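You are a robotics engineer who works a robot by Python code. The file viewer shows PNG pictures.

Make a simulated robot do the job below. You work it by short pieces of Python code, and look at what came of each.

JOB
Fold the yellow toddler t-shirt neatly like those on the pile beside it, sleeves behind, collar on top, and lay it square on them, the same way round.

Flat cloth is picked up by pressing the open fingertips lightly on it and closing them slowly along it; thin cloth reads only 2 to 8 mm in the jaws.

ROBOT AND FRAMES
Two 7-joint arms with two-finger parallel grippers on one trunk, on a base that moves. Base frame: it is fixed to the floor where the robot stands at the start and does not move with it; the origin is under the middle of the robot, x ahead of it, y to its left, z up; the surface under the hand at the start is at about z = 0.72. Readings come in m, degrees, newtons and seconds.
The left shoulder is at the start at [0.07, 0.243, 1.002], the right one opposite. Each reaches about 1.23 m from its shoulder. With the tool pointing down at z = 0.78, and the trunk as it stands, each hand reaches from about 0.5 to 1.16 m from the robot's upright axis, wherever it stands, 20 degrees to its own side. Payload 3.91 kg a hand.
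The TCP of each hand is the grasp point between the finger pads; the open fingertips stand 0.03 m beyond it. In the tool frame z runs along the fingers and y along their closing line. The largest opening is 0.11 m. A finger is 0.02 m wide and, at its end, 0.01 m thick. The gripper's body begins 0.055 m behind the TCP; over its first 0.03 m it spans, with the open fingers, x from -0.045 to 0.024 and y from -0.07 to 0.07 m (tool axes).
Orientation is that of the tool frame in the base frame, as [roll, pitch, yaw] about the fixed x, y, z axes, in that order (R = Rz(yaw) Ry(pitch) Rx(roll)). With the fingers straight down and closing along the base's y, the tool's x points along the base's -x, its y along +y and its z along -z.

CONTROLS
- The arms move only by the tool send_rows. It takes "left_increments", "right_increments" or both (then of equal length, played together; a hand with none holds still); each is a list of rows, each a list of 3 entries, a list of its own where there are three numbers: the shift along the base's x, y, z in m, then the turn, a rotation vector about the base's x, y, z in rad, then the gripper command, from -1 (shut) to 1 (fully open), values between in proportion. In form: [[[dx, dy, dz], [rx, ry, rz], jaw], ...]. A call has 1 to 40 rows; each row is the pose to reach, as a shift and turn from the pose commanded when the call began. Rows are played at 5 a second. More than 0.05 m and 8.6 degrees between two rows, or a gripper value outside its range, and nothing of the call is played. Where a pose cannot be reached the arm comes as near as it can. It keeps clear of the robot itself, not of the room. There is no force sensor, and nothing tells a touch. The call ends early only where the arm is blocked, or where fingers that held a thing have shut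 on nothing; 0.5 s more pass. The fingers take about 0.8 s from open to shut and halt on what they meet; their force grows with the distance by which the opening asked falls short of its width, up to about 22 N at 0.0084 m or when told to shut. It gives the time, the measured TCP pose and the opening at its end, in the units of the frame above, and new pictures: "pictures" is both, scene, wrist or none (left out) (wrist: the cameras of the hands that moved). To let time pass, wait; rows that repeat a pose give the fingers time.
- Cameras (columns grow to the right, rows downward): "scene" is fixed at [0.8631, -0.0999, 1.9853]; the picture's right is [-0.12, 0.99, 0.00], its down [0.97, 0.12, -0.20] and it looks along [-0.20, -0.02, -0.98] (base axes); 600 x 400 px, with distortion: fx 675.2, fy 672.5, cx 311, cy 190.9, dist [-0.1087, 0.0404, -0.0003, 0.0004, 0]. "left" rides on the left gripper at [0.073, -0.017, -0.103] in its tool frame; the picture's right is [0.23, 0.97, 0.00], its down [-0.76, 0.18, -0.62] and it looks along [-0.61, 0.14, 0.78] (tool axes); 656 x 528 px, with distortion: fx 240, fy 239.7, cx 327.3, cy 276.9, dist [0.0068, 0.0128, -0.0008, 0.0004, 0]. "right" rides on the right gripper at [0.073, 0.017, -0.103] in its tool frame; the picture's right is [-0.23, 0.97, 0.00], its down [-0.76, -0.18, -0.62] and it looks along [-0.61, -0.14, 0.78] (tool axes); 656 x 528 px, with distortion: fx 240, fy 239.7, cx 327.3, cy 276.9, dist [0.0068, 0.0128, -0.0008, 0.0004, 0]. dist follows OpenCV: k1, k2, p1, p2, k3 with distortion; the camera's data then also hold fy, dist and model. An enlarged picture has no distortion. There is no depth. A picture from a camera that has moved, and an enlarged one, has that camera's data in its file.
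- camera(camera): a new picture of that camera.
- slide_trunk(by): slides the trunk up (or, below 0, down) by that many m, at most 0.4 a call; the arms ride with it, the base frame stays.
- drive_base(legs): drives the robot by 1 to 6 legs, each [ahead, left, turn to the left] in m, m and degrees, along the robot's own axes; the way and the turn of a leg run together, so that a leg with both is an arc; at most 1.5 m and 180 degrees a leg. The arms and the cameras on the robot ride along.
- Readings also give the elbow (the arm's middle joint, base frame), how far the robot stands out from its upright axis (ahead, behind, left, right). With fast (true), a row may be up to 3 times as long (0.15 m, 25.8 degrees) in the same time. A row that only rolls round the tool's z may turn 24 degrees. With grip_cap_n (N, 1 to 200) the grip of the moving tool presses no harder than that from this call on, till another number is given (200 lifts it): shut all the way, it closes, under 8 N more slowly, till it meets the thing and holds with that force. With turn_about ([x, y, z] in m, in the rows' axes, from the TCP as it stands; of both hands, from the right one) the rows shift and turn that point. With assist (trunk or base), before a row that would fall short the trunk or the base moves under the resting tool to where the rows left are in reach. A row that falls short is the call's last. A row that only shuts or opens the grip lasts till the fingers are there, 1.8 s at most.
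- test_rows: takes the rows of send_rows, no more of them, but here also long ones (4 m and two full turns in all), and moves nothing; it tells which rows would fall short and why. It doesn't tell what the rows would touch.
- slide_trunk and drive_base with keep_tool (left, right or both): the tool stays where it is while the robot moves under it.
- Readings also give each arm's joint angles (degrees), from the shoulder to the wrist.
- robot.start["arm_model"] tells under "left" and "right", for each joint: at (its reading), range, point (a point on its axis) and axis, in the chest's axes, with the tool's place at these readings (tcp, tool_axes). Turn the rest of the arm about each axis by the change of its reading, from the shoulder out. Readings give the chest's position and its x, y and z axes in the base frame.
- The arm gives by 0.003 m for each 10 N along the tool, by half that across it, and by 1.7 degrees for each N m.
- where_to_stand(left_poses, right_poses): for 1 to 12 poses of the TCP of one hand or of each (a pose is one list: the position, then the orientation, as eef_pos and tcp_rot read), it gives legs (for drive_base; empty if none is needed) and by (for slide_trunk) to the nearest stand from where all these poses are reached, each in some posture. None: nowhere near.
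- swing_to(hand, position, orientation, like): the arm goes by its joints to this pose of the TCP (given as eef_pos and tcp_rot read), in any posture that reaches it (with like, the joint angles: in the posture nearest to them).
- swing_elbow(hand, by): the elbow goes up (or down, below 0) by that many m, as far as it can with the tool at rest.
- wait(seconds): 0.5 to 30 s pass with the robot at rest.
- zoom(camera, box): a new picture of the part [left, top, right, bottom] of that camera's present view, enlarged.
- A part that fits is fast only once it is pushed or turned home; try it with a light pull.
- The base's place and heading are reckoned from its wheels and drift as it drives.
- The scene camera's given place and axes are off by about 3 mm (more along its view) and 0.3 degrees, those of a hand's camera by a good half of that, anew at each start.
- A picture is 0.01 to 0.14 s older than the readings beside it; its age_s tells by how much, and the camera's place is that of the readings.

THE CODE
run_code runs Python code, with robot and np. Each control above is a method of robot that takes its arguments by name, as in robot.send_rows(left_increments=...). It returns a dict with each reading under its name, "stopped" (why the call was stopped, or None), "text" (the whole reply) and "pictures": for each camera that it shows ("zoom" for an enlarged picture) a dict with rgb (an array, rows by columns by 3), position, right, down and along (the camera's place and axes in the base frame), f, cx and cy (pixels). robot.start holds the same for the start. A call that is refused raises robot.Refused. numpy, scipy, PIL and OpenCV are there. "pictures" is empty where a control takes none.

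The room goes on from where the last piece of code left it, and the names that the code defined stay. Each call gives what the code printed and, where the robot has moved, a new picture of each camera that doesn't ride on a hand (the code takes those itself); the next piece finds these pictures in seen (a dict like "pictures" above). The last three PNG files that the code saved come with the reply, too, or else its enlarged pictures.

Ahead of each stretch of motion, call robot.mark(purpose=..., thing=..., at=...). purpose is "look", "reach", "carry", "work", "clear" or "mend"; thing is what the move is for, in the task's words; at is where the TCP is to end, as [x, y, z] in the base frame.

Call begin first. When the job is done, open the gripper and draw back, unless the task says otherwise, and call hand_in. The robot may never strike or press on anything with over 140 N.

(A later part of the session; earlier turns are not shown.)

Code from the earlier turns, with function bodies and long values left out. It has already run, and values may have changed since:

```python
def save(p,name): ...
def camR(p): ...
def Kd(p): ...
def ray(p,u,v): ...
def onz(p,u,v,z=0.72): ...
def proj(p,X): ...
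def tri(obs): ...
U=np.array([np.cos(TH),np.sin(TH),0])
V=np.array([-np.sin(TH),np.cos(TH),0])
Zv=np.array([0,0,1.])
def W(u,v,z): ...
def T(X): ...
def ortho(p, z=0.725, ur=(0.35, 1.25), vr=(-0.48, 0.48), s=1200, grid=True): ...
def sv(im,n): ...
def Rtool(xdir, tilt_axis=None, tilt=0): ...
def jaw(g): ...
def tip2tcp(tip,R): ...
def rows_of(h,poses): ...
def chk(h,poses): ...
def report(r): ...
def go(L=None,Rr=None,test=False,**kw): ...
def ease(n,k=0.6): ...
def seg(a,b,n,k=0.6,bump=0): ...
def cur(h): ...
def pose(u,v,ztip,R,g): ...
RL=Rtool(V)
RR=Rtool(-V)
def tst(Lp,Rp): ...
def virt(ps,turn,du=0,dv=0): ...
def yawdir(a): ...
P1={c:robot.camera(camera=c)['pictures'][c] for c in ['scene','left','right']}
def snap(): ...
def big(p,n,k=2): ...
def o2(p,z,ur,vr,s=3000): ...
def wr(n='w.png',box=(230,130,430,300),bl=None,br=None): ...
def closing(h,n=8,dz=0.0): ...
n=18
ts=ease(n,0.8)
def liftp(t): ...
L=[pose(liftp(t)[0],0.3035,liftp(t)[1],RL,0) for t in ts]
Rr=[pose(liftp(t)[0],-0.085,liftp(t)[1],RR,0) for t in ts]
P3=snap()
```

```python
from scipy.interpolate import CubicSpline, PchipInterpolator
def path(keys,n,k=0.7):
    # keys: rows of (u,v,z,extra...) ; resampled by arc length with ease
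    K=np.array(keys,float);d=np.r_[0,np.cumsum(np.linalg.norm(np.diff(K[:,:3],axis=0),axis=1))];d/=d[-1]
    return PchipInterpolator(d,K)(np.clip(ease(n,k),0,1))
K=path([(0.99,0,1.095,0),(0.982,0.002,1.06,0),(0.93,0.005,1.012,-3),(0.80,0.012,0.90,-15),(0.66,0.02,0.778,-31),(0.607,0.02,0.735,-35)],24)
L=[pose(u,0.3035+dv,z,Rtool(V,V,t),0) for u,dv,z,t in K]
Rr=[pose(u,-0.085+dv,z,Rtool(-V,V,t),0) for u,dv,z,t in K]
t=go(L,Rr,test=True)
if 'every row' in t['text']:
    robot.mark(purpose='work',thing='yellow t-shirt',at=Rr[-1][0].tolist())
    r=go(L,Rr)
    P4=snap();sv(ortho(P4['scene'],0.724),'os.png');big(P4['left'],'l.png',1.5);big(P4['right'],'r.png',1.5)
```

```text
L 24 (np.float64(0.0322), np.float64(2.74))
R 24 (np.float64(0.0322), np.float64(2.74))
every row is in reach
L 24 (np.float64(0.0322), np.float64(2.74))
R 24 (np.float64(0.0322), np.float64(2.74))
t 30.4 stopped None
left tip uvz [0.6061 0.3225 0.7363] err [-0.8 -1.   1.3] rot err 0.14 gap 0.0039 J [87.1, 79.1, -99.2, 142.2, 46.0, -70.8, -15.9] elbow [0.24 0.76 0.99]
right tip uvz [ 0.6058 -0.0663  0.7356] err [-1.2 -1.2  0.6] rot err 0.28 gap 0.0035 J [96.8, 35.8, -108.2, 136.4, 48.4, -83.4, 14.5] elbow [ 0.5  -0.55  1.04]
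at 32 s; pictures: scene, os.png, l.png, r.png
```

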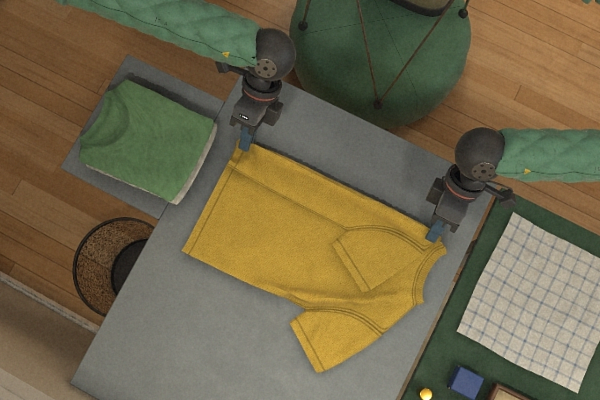

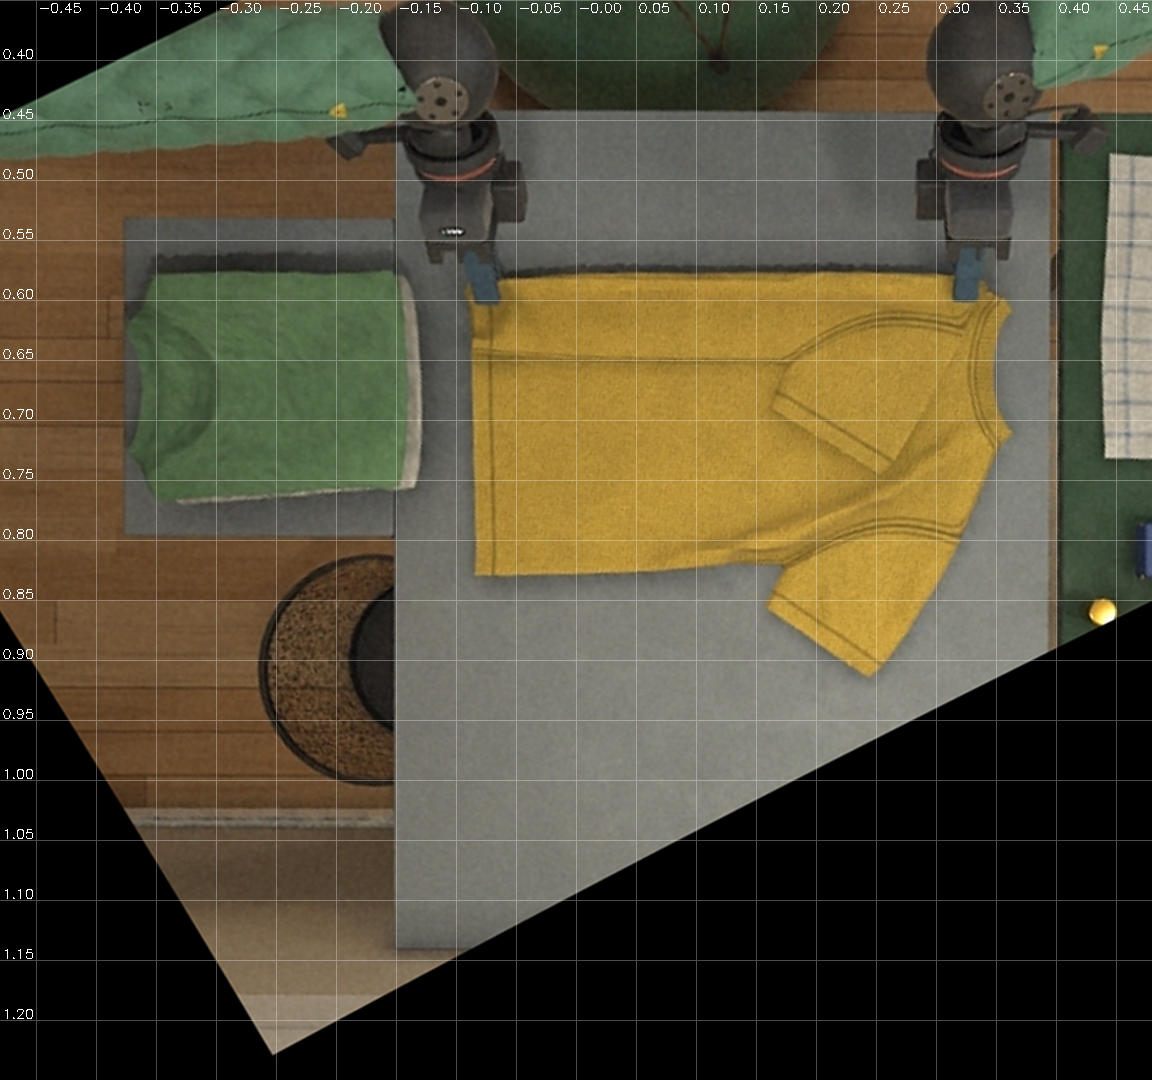

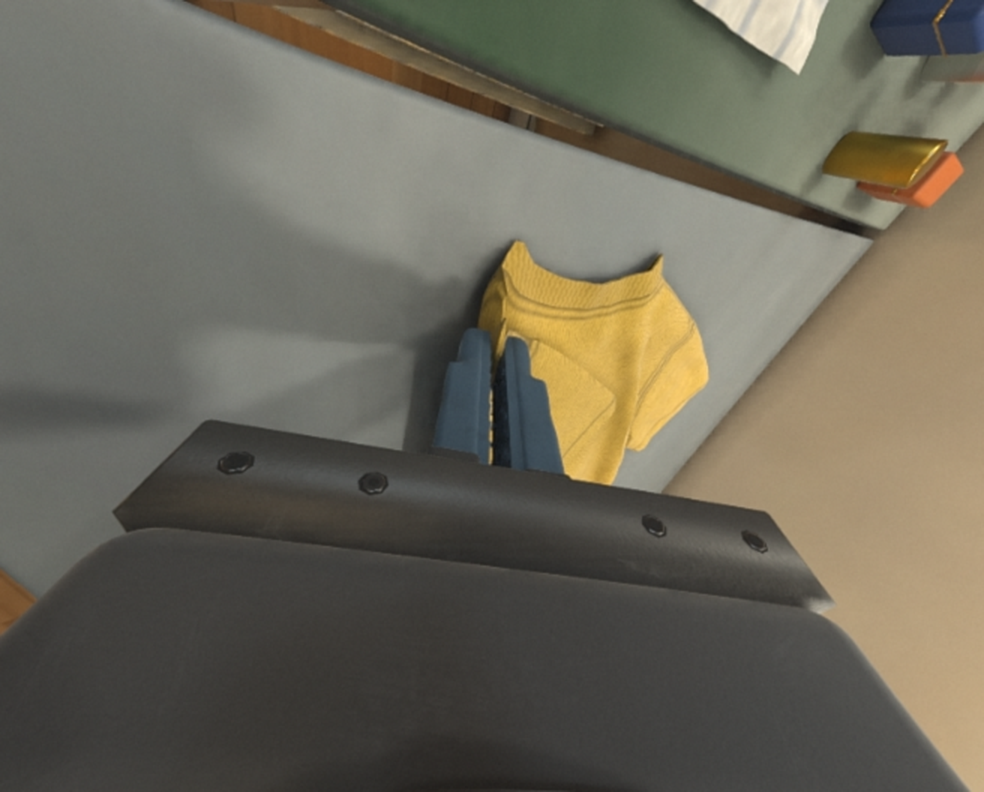

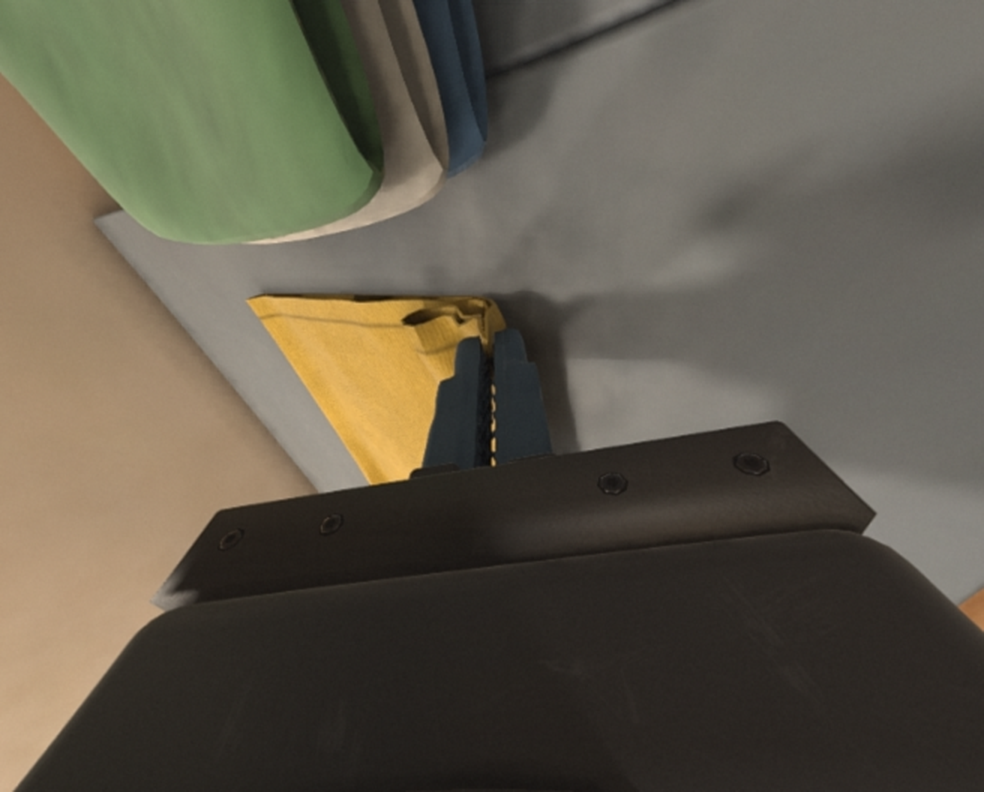

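```python
def release(h,g=0.02,back=0.05,up=0.02,n=4,gend=None):
    p,R,_=cur(h);zt=R.apply([0,0,1])
    out=[(p,R,g)]
    for t in ease(n,0.7): out.append((p-zt*back*t+Zv*up*t*t,R,g if (gend is None or t<0.7) else gend))
    return out
L=release('left');Rr=release('right')
t=go(L,Rr,test=True)
if 'every row' not in t['text']:
    L=release('left',back=0.03,up=0.035);Rr=release('right',back=0.03,up=0.035);t=go(L,Rr,test=True)
if 'every row' in t['text']:
    robot.mark(purpose='clear',thing='yellow t-shirt',at=Rr[-1][0].tolist())
    r=go(L,Rr)
    P5=snap()
    ZS=robot.zoom(camera='scene',box=[160,120,470,390])['pictures']['zoom']
    sv(ortho(ZS,0.724,(0.52,0.98),(-0.16,0.42),2400),'os.png');big(P5['left'],'l.png',1.5);big(P5['right'],'r.png',1.5)
```

```text
L 5 (np.float64(0.0236), 0)
R 5 (np.float64(0.0236), 0)
left hand would fall short: row 4, 5 (row 4: joint 4 at its end (1 is at the shoulder); short by 0.017 m and 0.0 degrees; the last pose is in reach with the trunk moved by 0.1 m; with assist the robot looks for a place from which the rows are in reach)
L 5 (np.float64(0.0235), 0)
R 5 (np.float64(0.0235), 0)
left hand would fall short: row 5 (row 5: joint 4 at its end (1 is at the shoulder); short by 0.009 m and 0.0 degrees; the last pose is in reach with the trunk moved by 0.05 m; with assist the robot looks for a place from which the rows are in reach)
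at 36 s; pictures: scene
```

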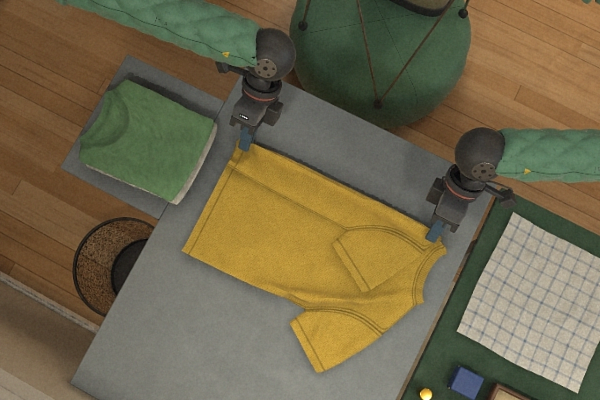

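```python
ks=[(0.607,0.735,-35),(0.598,0.743,-32),(0.587,0.757,-26),(0.581,0.776,-19),(0.583,0.797,-12)]
L=[pose(u,0.3235,z,Rtool(V,V,t),0.02) for u,z,t in ks]
Rr=[pose(u,-0.065,z,Rtool(-V,V,t),0.02) for u,z,t in ks]
t=go(L,Rr,test=True)
if 'every row' in t['text']:
    robot.mark(purpose='clear',thing='yellow t-shirt',at=Rr[-1][0].tolist())
    r=go(L,Rr)
    P5=snap()
    ZS=robot.zoom(camera='scene',box=[160,120,470,390])['pictures']['zoom']
    sv(ortho(ZS,0.724,(0.52,0.98),(-0.16,0.42),2400),'os.png');big(P5['left'],'l.png',1.5);big(P5['right'],'r.png',1.5)
```

```text
L 5 (np.float64(0.0227), np.float64(7.0))
R 5 (np.float64(0.0227), np.float64(7.0))
every row is in reach
L 5 (np.float64(0.0227), np.float64(7.0))
R 5 (np.float64(0.0227), np.float64(7.0))
t 41.3 stopped None
left tip uvz [0.5816 0.3229 0.7991] err [-1.3 -0.6  2.2] rot err 0.14 gap 0.0199 J [96.4, 76.0, -94.4, 136.5, 81.2, -84.6, -26.6] elbow [0.27 0.75 1.02]
right tip uvz [ 0.5815 -0.0656  0.798 ] err [-1.5 -0.5  1.1] rot err 0.22 gap 0.0199 J [102.0, 37.2, -100.5, 130.9, 82.7, -81.6, 1.9] elbow [ 0.49 -0.56  1.09]
at 41 s; pictures: scene, os.png, l.png, r.png
```

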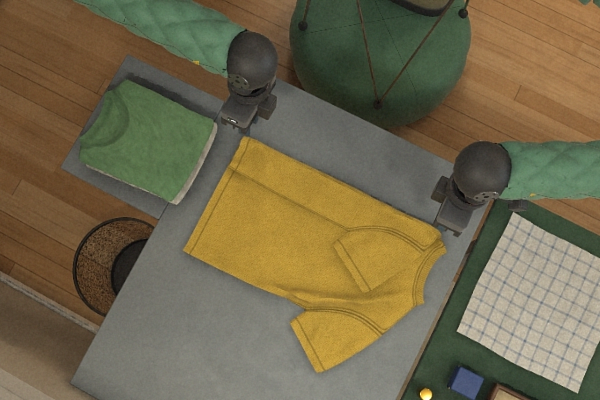

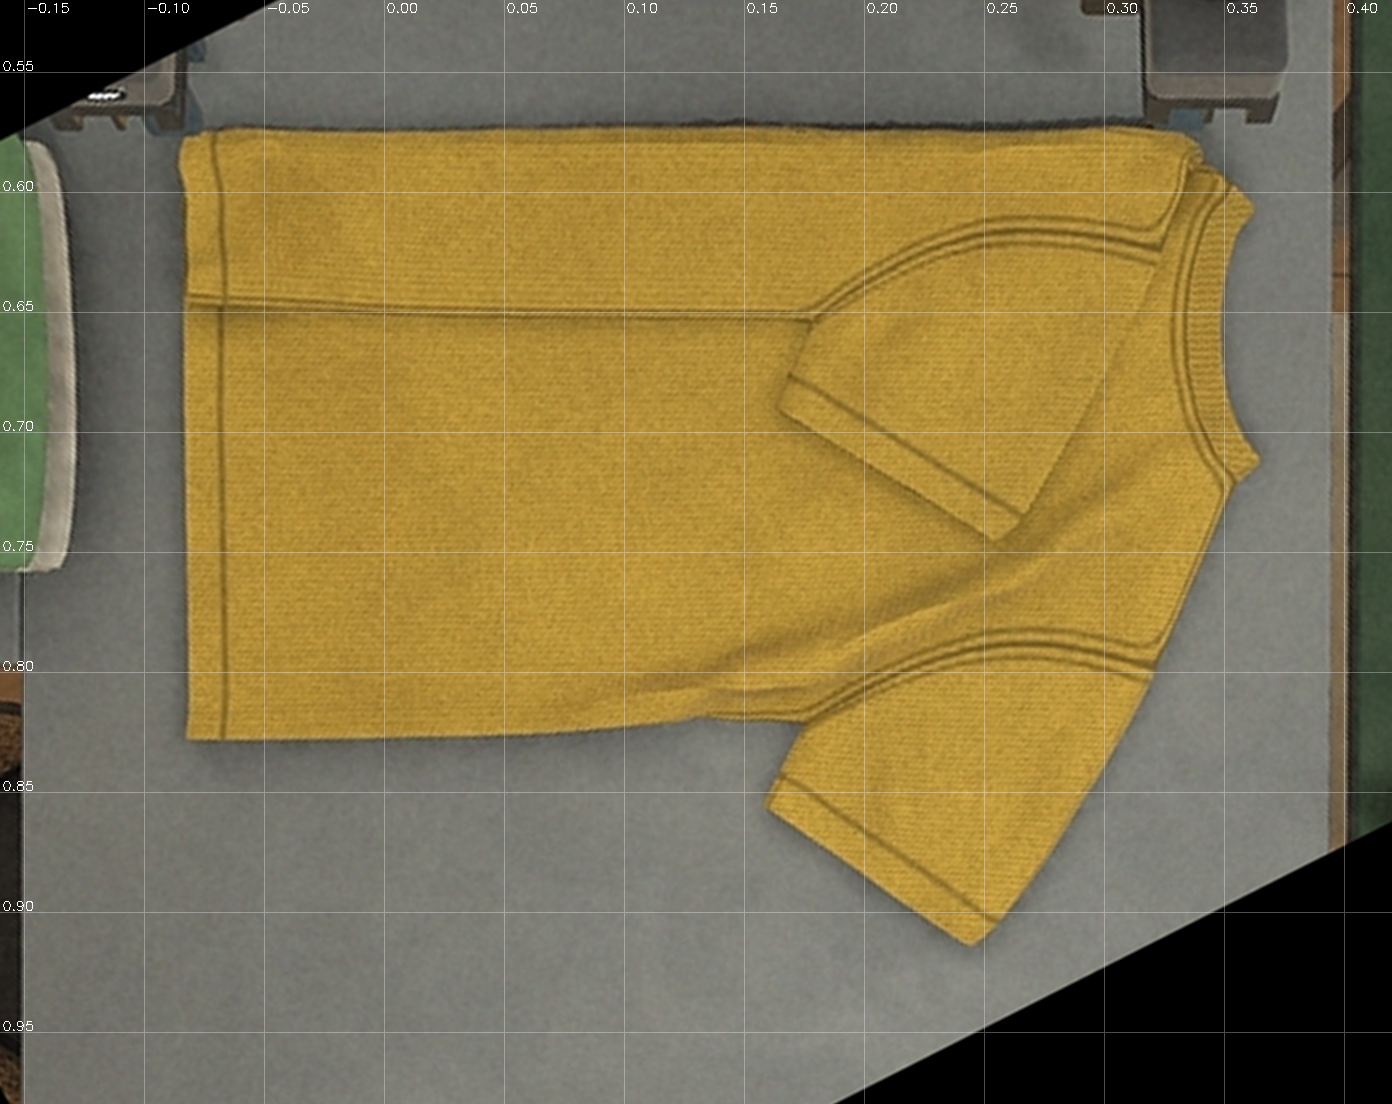

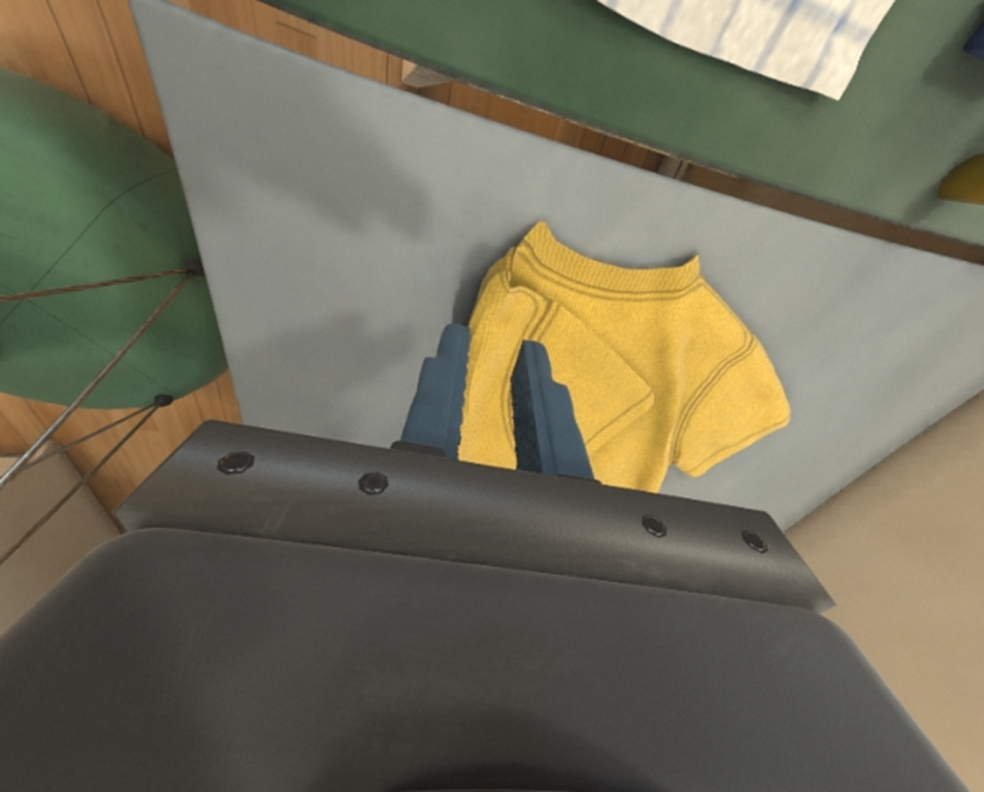

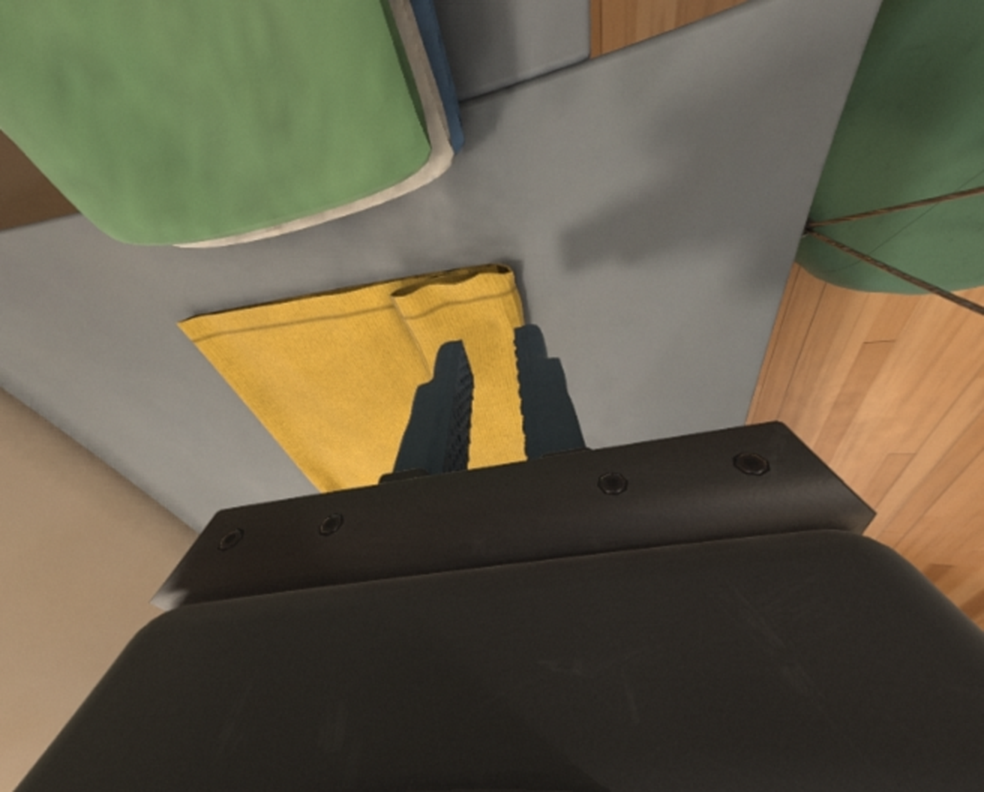

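```python
def fixs(p):
    q=dict(p);q['position']=np.array(p['position'])+U*0.0055+V*0.002;return q
ur=(0.55,0.95)
a=np.hstack([ortho(fixs(ZS),0.724,ur,(0.12,0.42),2200),ortho(P5['left'],0.724,ur,(0.12,0.42),2200)]);sv(a,'a.png')
b=np.hstack([ortho(fixs(ZS),0.724,ur,(-0.18,0.12),2200),ortho(P5['right'],0.724,ur,(-0.18,0.12),2200)]);sv(b,'b.png')
ZP=robot.zoom(camera='scene',box=[50,50,250,230])['pictures']['zoom']
c=np.hstack([ortho(fixs(ZP),0.778,(0.53,0.83),(-0.40,-0.10),2200),ortho(P1['right'],0.778,(0.53,0.83),(-0.40,-0.10),2200)]);sv(c,'c.png')
```

```text
at 41 s; pictures: a.png, b.png, c.png
```

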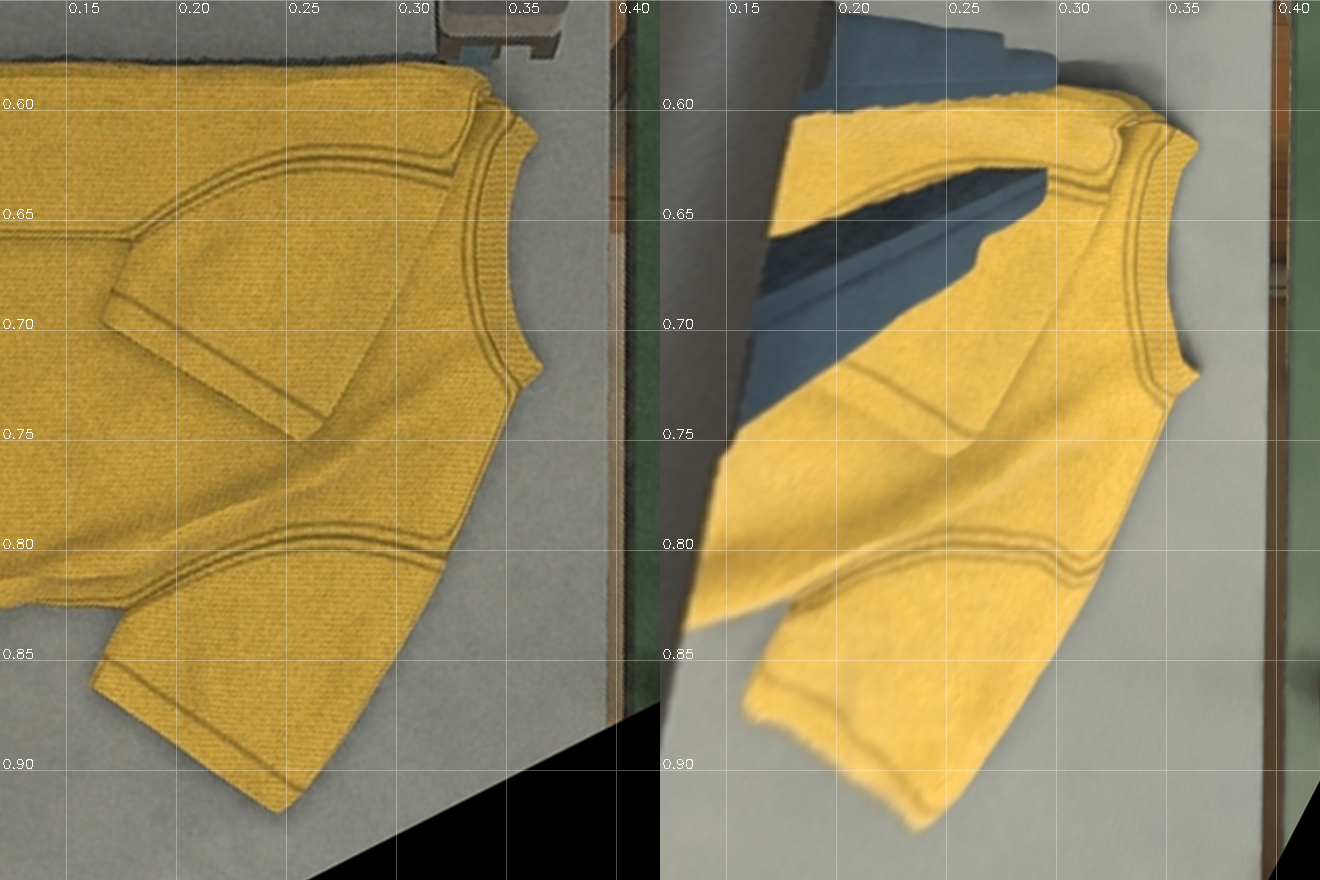

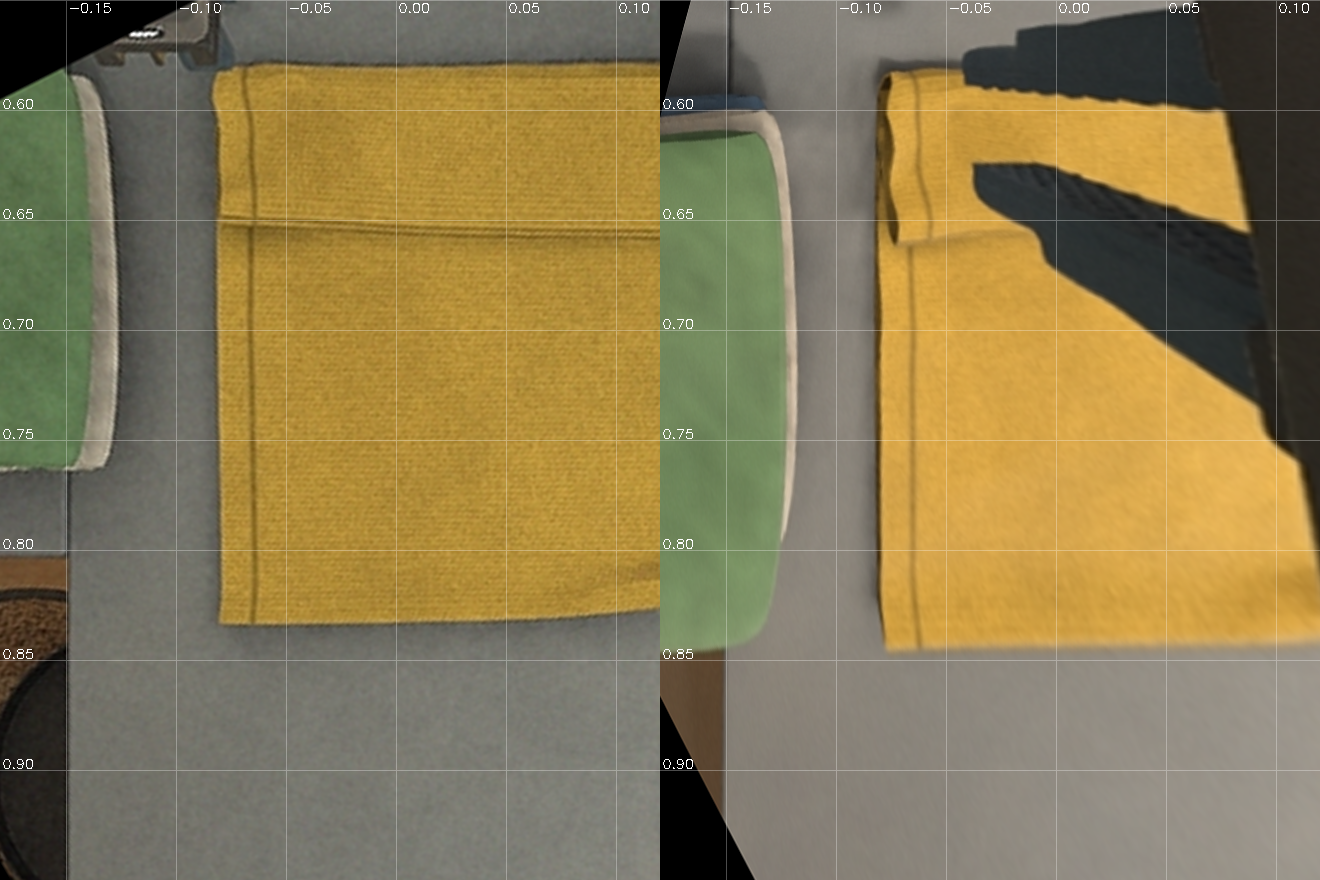

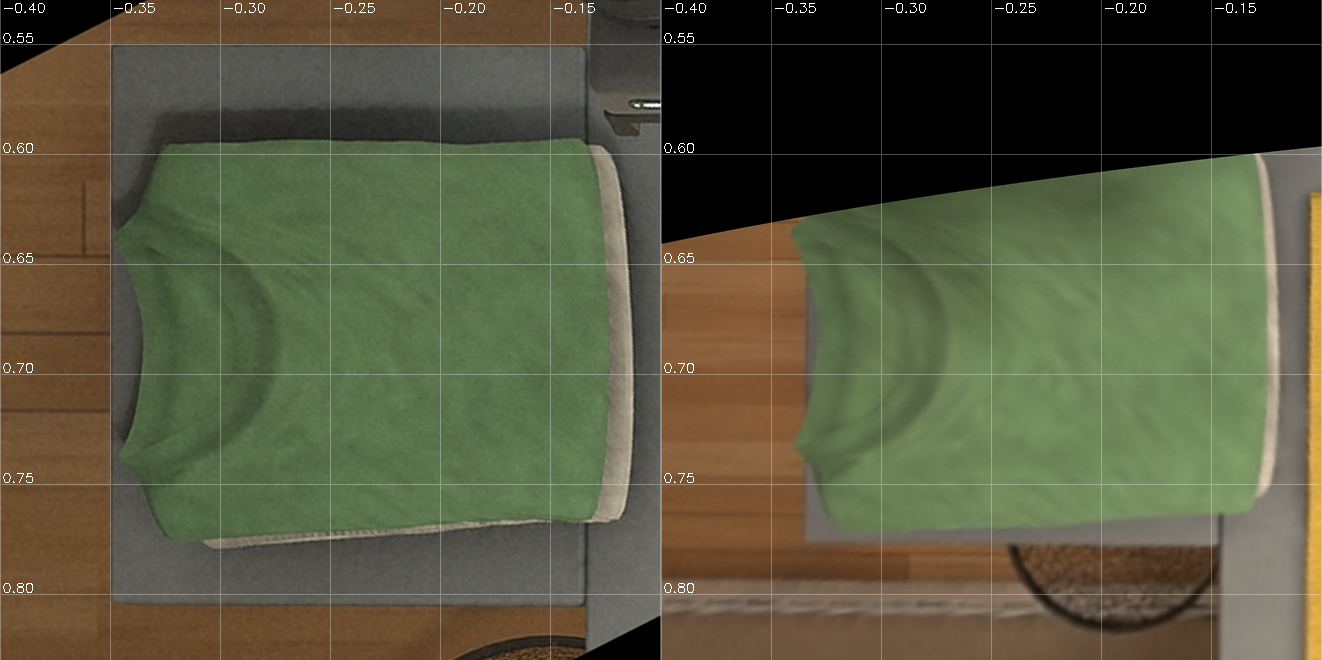

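```python
KL=path([(0.583,0.3235,0.797,-12,0.02),(0.70,0.29,0.805,-5,0.03),(0.84,0.247,0.785,0,0.036),(0.884,0.239,0.755,0,0.036),(0.889,0.239,0.7183,0,0.036)],15,0.85)
KR=path([(0.583,-0.065,0.797,-12,0.02),(0.68,-0.062,0.803,-5,0.03),(0.775,-0.062,0.783,0,0.034),(0.808,-0.062,0.755,0,0.034),(0.812,-0.062,0.7188,0,0.034)],15,0.85)
L=[pose(u,v,z,Rtool(V,V,t),g) for u,v,z,t,g in KL]
Rr=[pose(u,v,z,Rtool(-V,V,t),g) for u,v,z,t,g in KR]
t=go(L,Rr,test=True)
if 'every row' in t['text']:
    robot.mark(purpose='reach',thing='yellow t-shirt far sleeve and hem corner',at=L[-1][0].tolist())
    r=go(L,Rr);wr()
```

```text
L 15 (np.float64(0.0375), np.float64(1.6))
R 15 (np.float64(0.029), np.float64(1.78))
every row is in reach
L 15 (np.float64(0.0375), np.float64(1.6))
R 15 (np.float64(0.029), np.float64(1.78))
t 45.0 stopped None
left tip uvz [0.8883 0.238  0.7219] err [-0.8 -1.1  3.6] rot err 0.17 gap 0.0339 J [90.7, 43.9, -96.4, 88.0, 90.1, -83.8, -43.6] elbow [0.51 0.57 1.  ]
right tip uvz [ 0.8106 -0.0627  0.7224] err [-1.3 -0.8  3.6] rot err 0.17 gap 0.0335 J [94.2, 27.9, -101.2, 93.8, 92.8, -80.3, -27.1] elbow [ 0.54 -0.49  1.03]
at 45 s; pictures: scene, w.png
```

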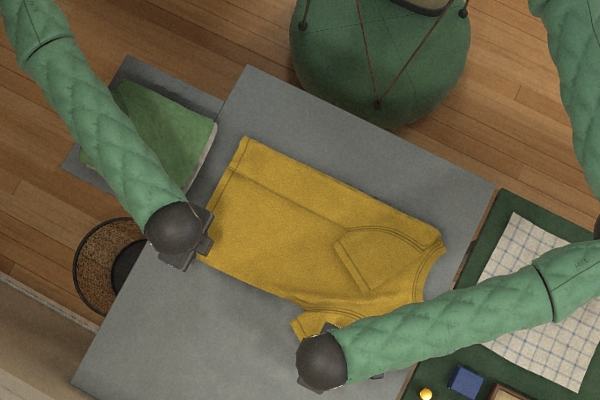

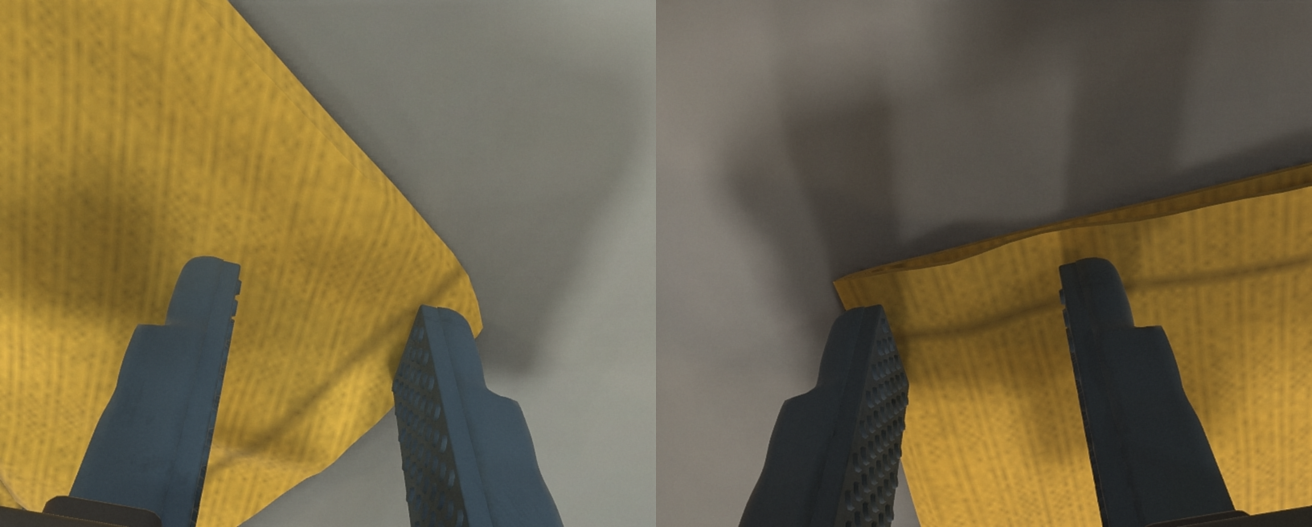

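```python
def pinch(h,shift,n=6,gs=None):
    p,R,g=cur(h)
    gs=gs or list(np.linspace(g,0.012,n)[1:])+[0]
    return [(p+np.array(shift)*(g-max(x,0.004))/(g-0.004),R,x) for x in gs]+[(p+np.array(shift),R,0)]
r=go(pinch('left',-0.008*U),pinch('right',-0.014*U));wr()
```

```text
L 7 (np.float64(0.002), 0)
R 7 (np.float64(0.0037), 0)
t 46.6 stopped None
left tip uvz [0.881  0.2378 0.7221] err [-0.  -1.   3.8] rot err 0.32 gap 0.0031 J [90.5, 44.6, -96.1, 89.3, 90.1, -83.6, -43.0] elbow [0.5  0.58 1.  ]
right tip uvz [ 0.7977 -0.0628  0.7225] err [-0.4 -0.8  3.7] rot err 0.22 gap 0.0043 J [94.3, 28.6, -101.1, 96.1, 92.1, -80.2, -25.6] elbow [ 0.54 -0.49  1.03]
at 47 s; pictures: scene, w.png
```

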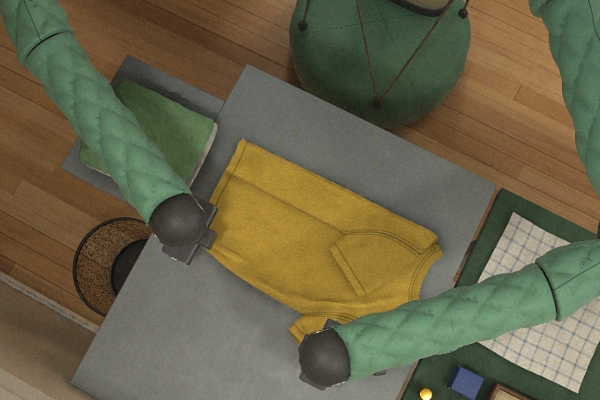

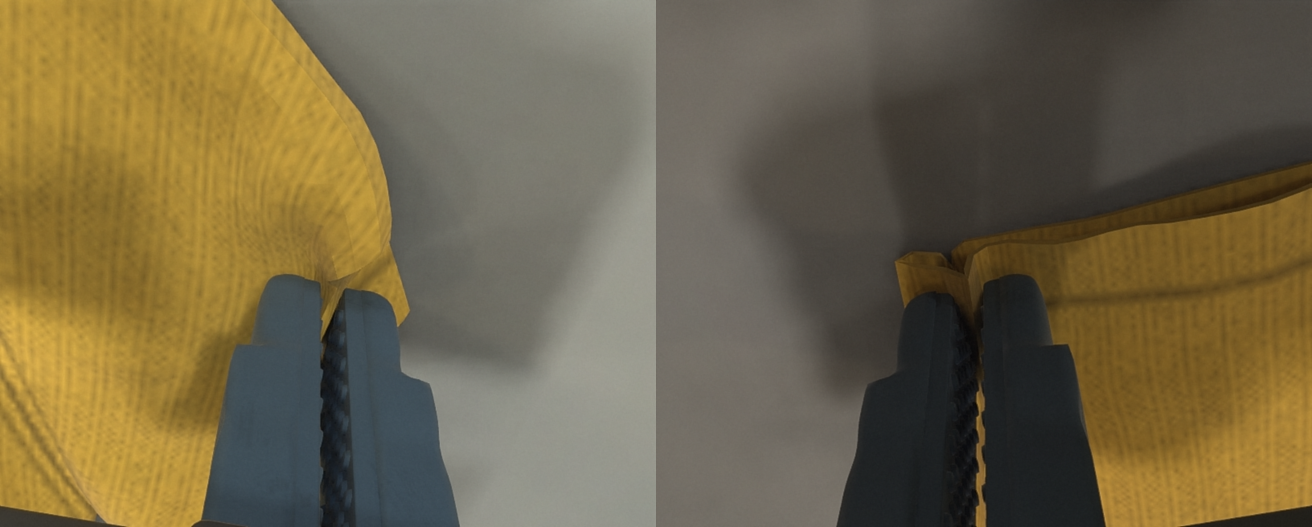

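```python
def top(z=0.724,ur=(0.52,0.98),vr=(-0.16,0.42),s=2400,box=(160,120,470,390),n='os.png'):
    Z=fixs(robot.zoom(camera='scene',box=list(box))['pictures']['zoom'])
    sv(ortho(Z,z,ur,vr,s),n);return Z
Z6=top();P6=snap();big(P6['left'],'l.png',1.5);big(P6['right'],'r.png',1.5)
```

```text
at 47 s; pictures: os.png, l.png, r.png
```

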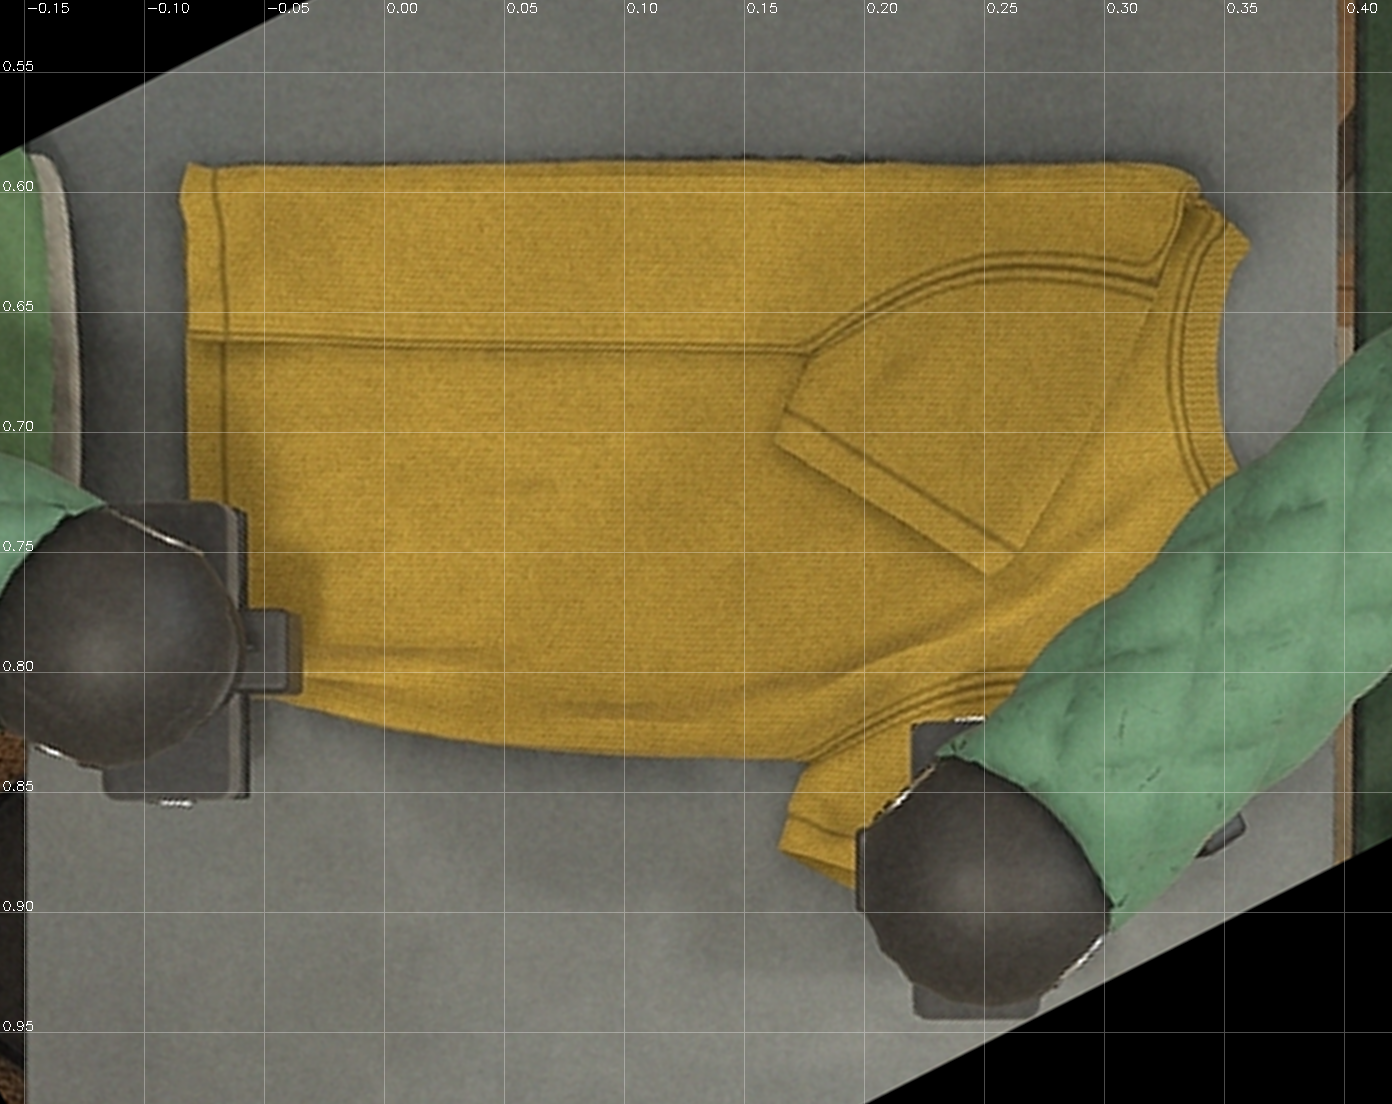

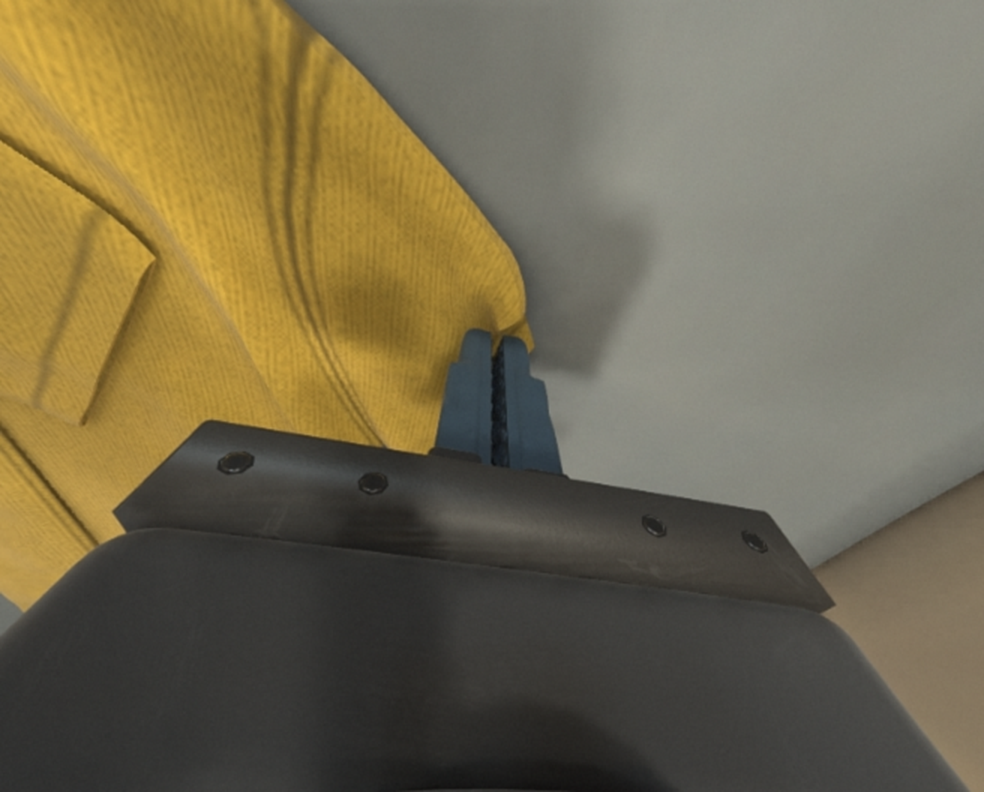

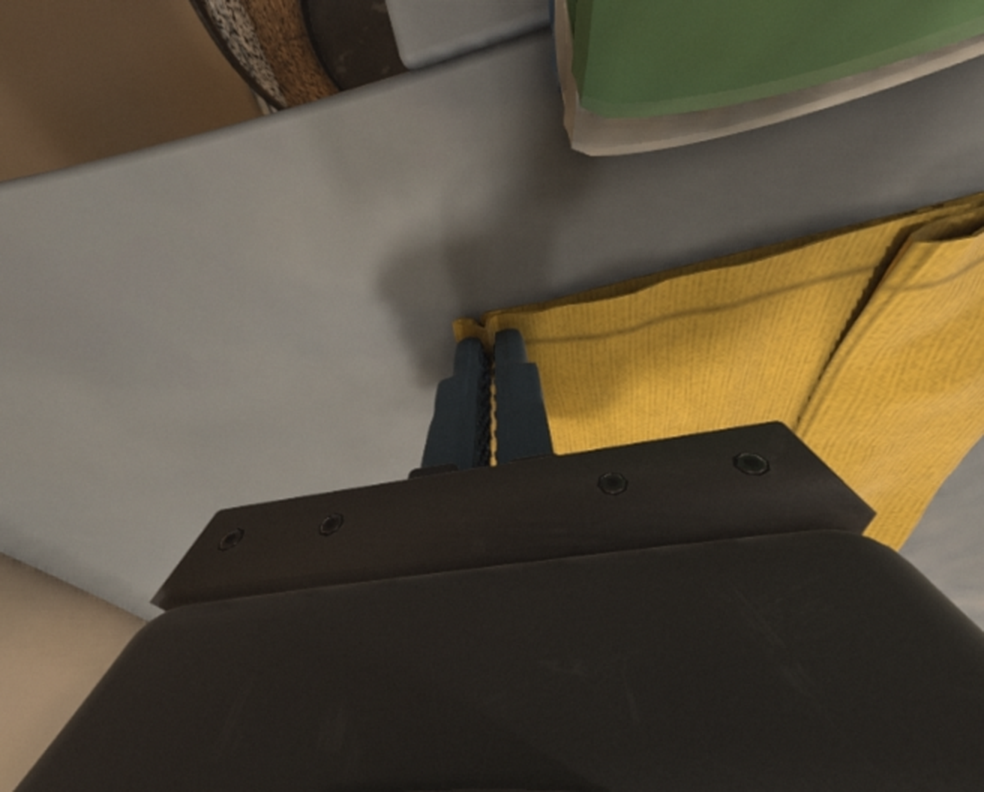

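```python
n=16;ts=ease(n,0.6)
def arc(u0,u1,z0,z1,h,t):
    a=np.pi*t;c=(u0+u1)/2;r=(u0-u1)/2
    return c+r*np.cos(a), z0+(z1-z0)*(0.5-0.5*np.cos(a))+h*np.sin(a)
L=[];Rr=[]
for t in ts:
    tl=-35*min(1,max(0,(t-0.15)/0.75))
    u,z=arc(0.881,0.655,0.721,0.747,0.094,t);L.append(pose(u,0.240,z,Rtool(V,V,tl),0))
    u,z=arc(0.798,0.732,0.721,0.738,0.030,t);Rr.append(pose(u,-0.062,z,Rtool(-V,V,tl),0))
t=go(L,Rr,test=True)
if 'every row' in t['text']:
    robot.mark(purpose='work',thing='yellow t-shirt far side and sleeve',at=L[-1][0].tolist())
    r=go(L,Rr)
    Z7=top();P7=snap();big(P7['left'],'l.png',1.5);big(P7['right'],'r.png',1.5)
```

```text
L 16 (np.float64(0.0319), np.float64(3.9))
R 16 (np.float64(0.0109), np.float64(3.9))
every row is in reach
L 16 (np.float64(0.0319), np.float64(3.9))
R 16 (np.float64(0.0109), np.float64(3.9))
t 50.3 stopped None
left tip uvz [0.6534 0.239  0.7483] err [-1.5 -1.   1.3] rot err 0.1 gap 0.002 J [89.8, 65.8, -99.3, 137.9, 47.7, -76.2, -8.7] elbow [0.35 0.71 0.99]
right tip uvz [ 0.7307 -0.0627  0.7389] err [-1.2 -0.6  0.9] rot err 0.28 gap 0.0035 J [97.5, 34.5, -107.3, 121.8, 51.9, -75.2, 3.7] elbow [ 0.51 -0.54  1.05]
at 50 s; pictures: scene, os.png, l.png, r.png
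```

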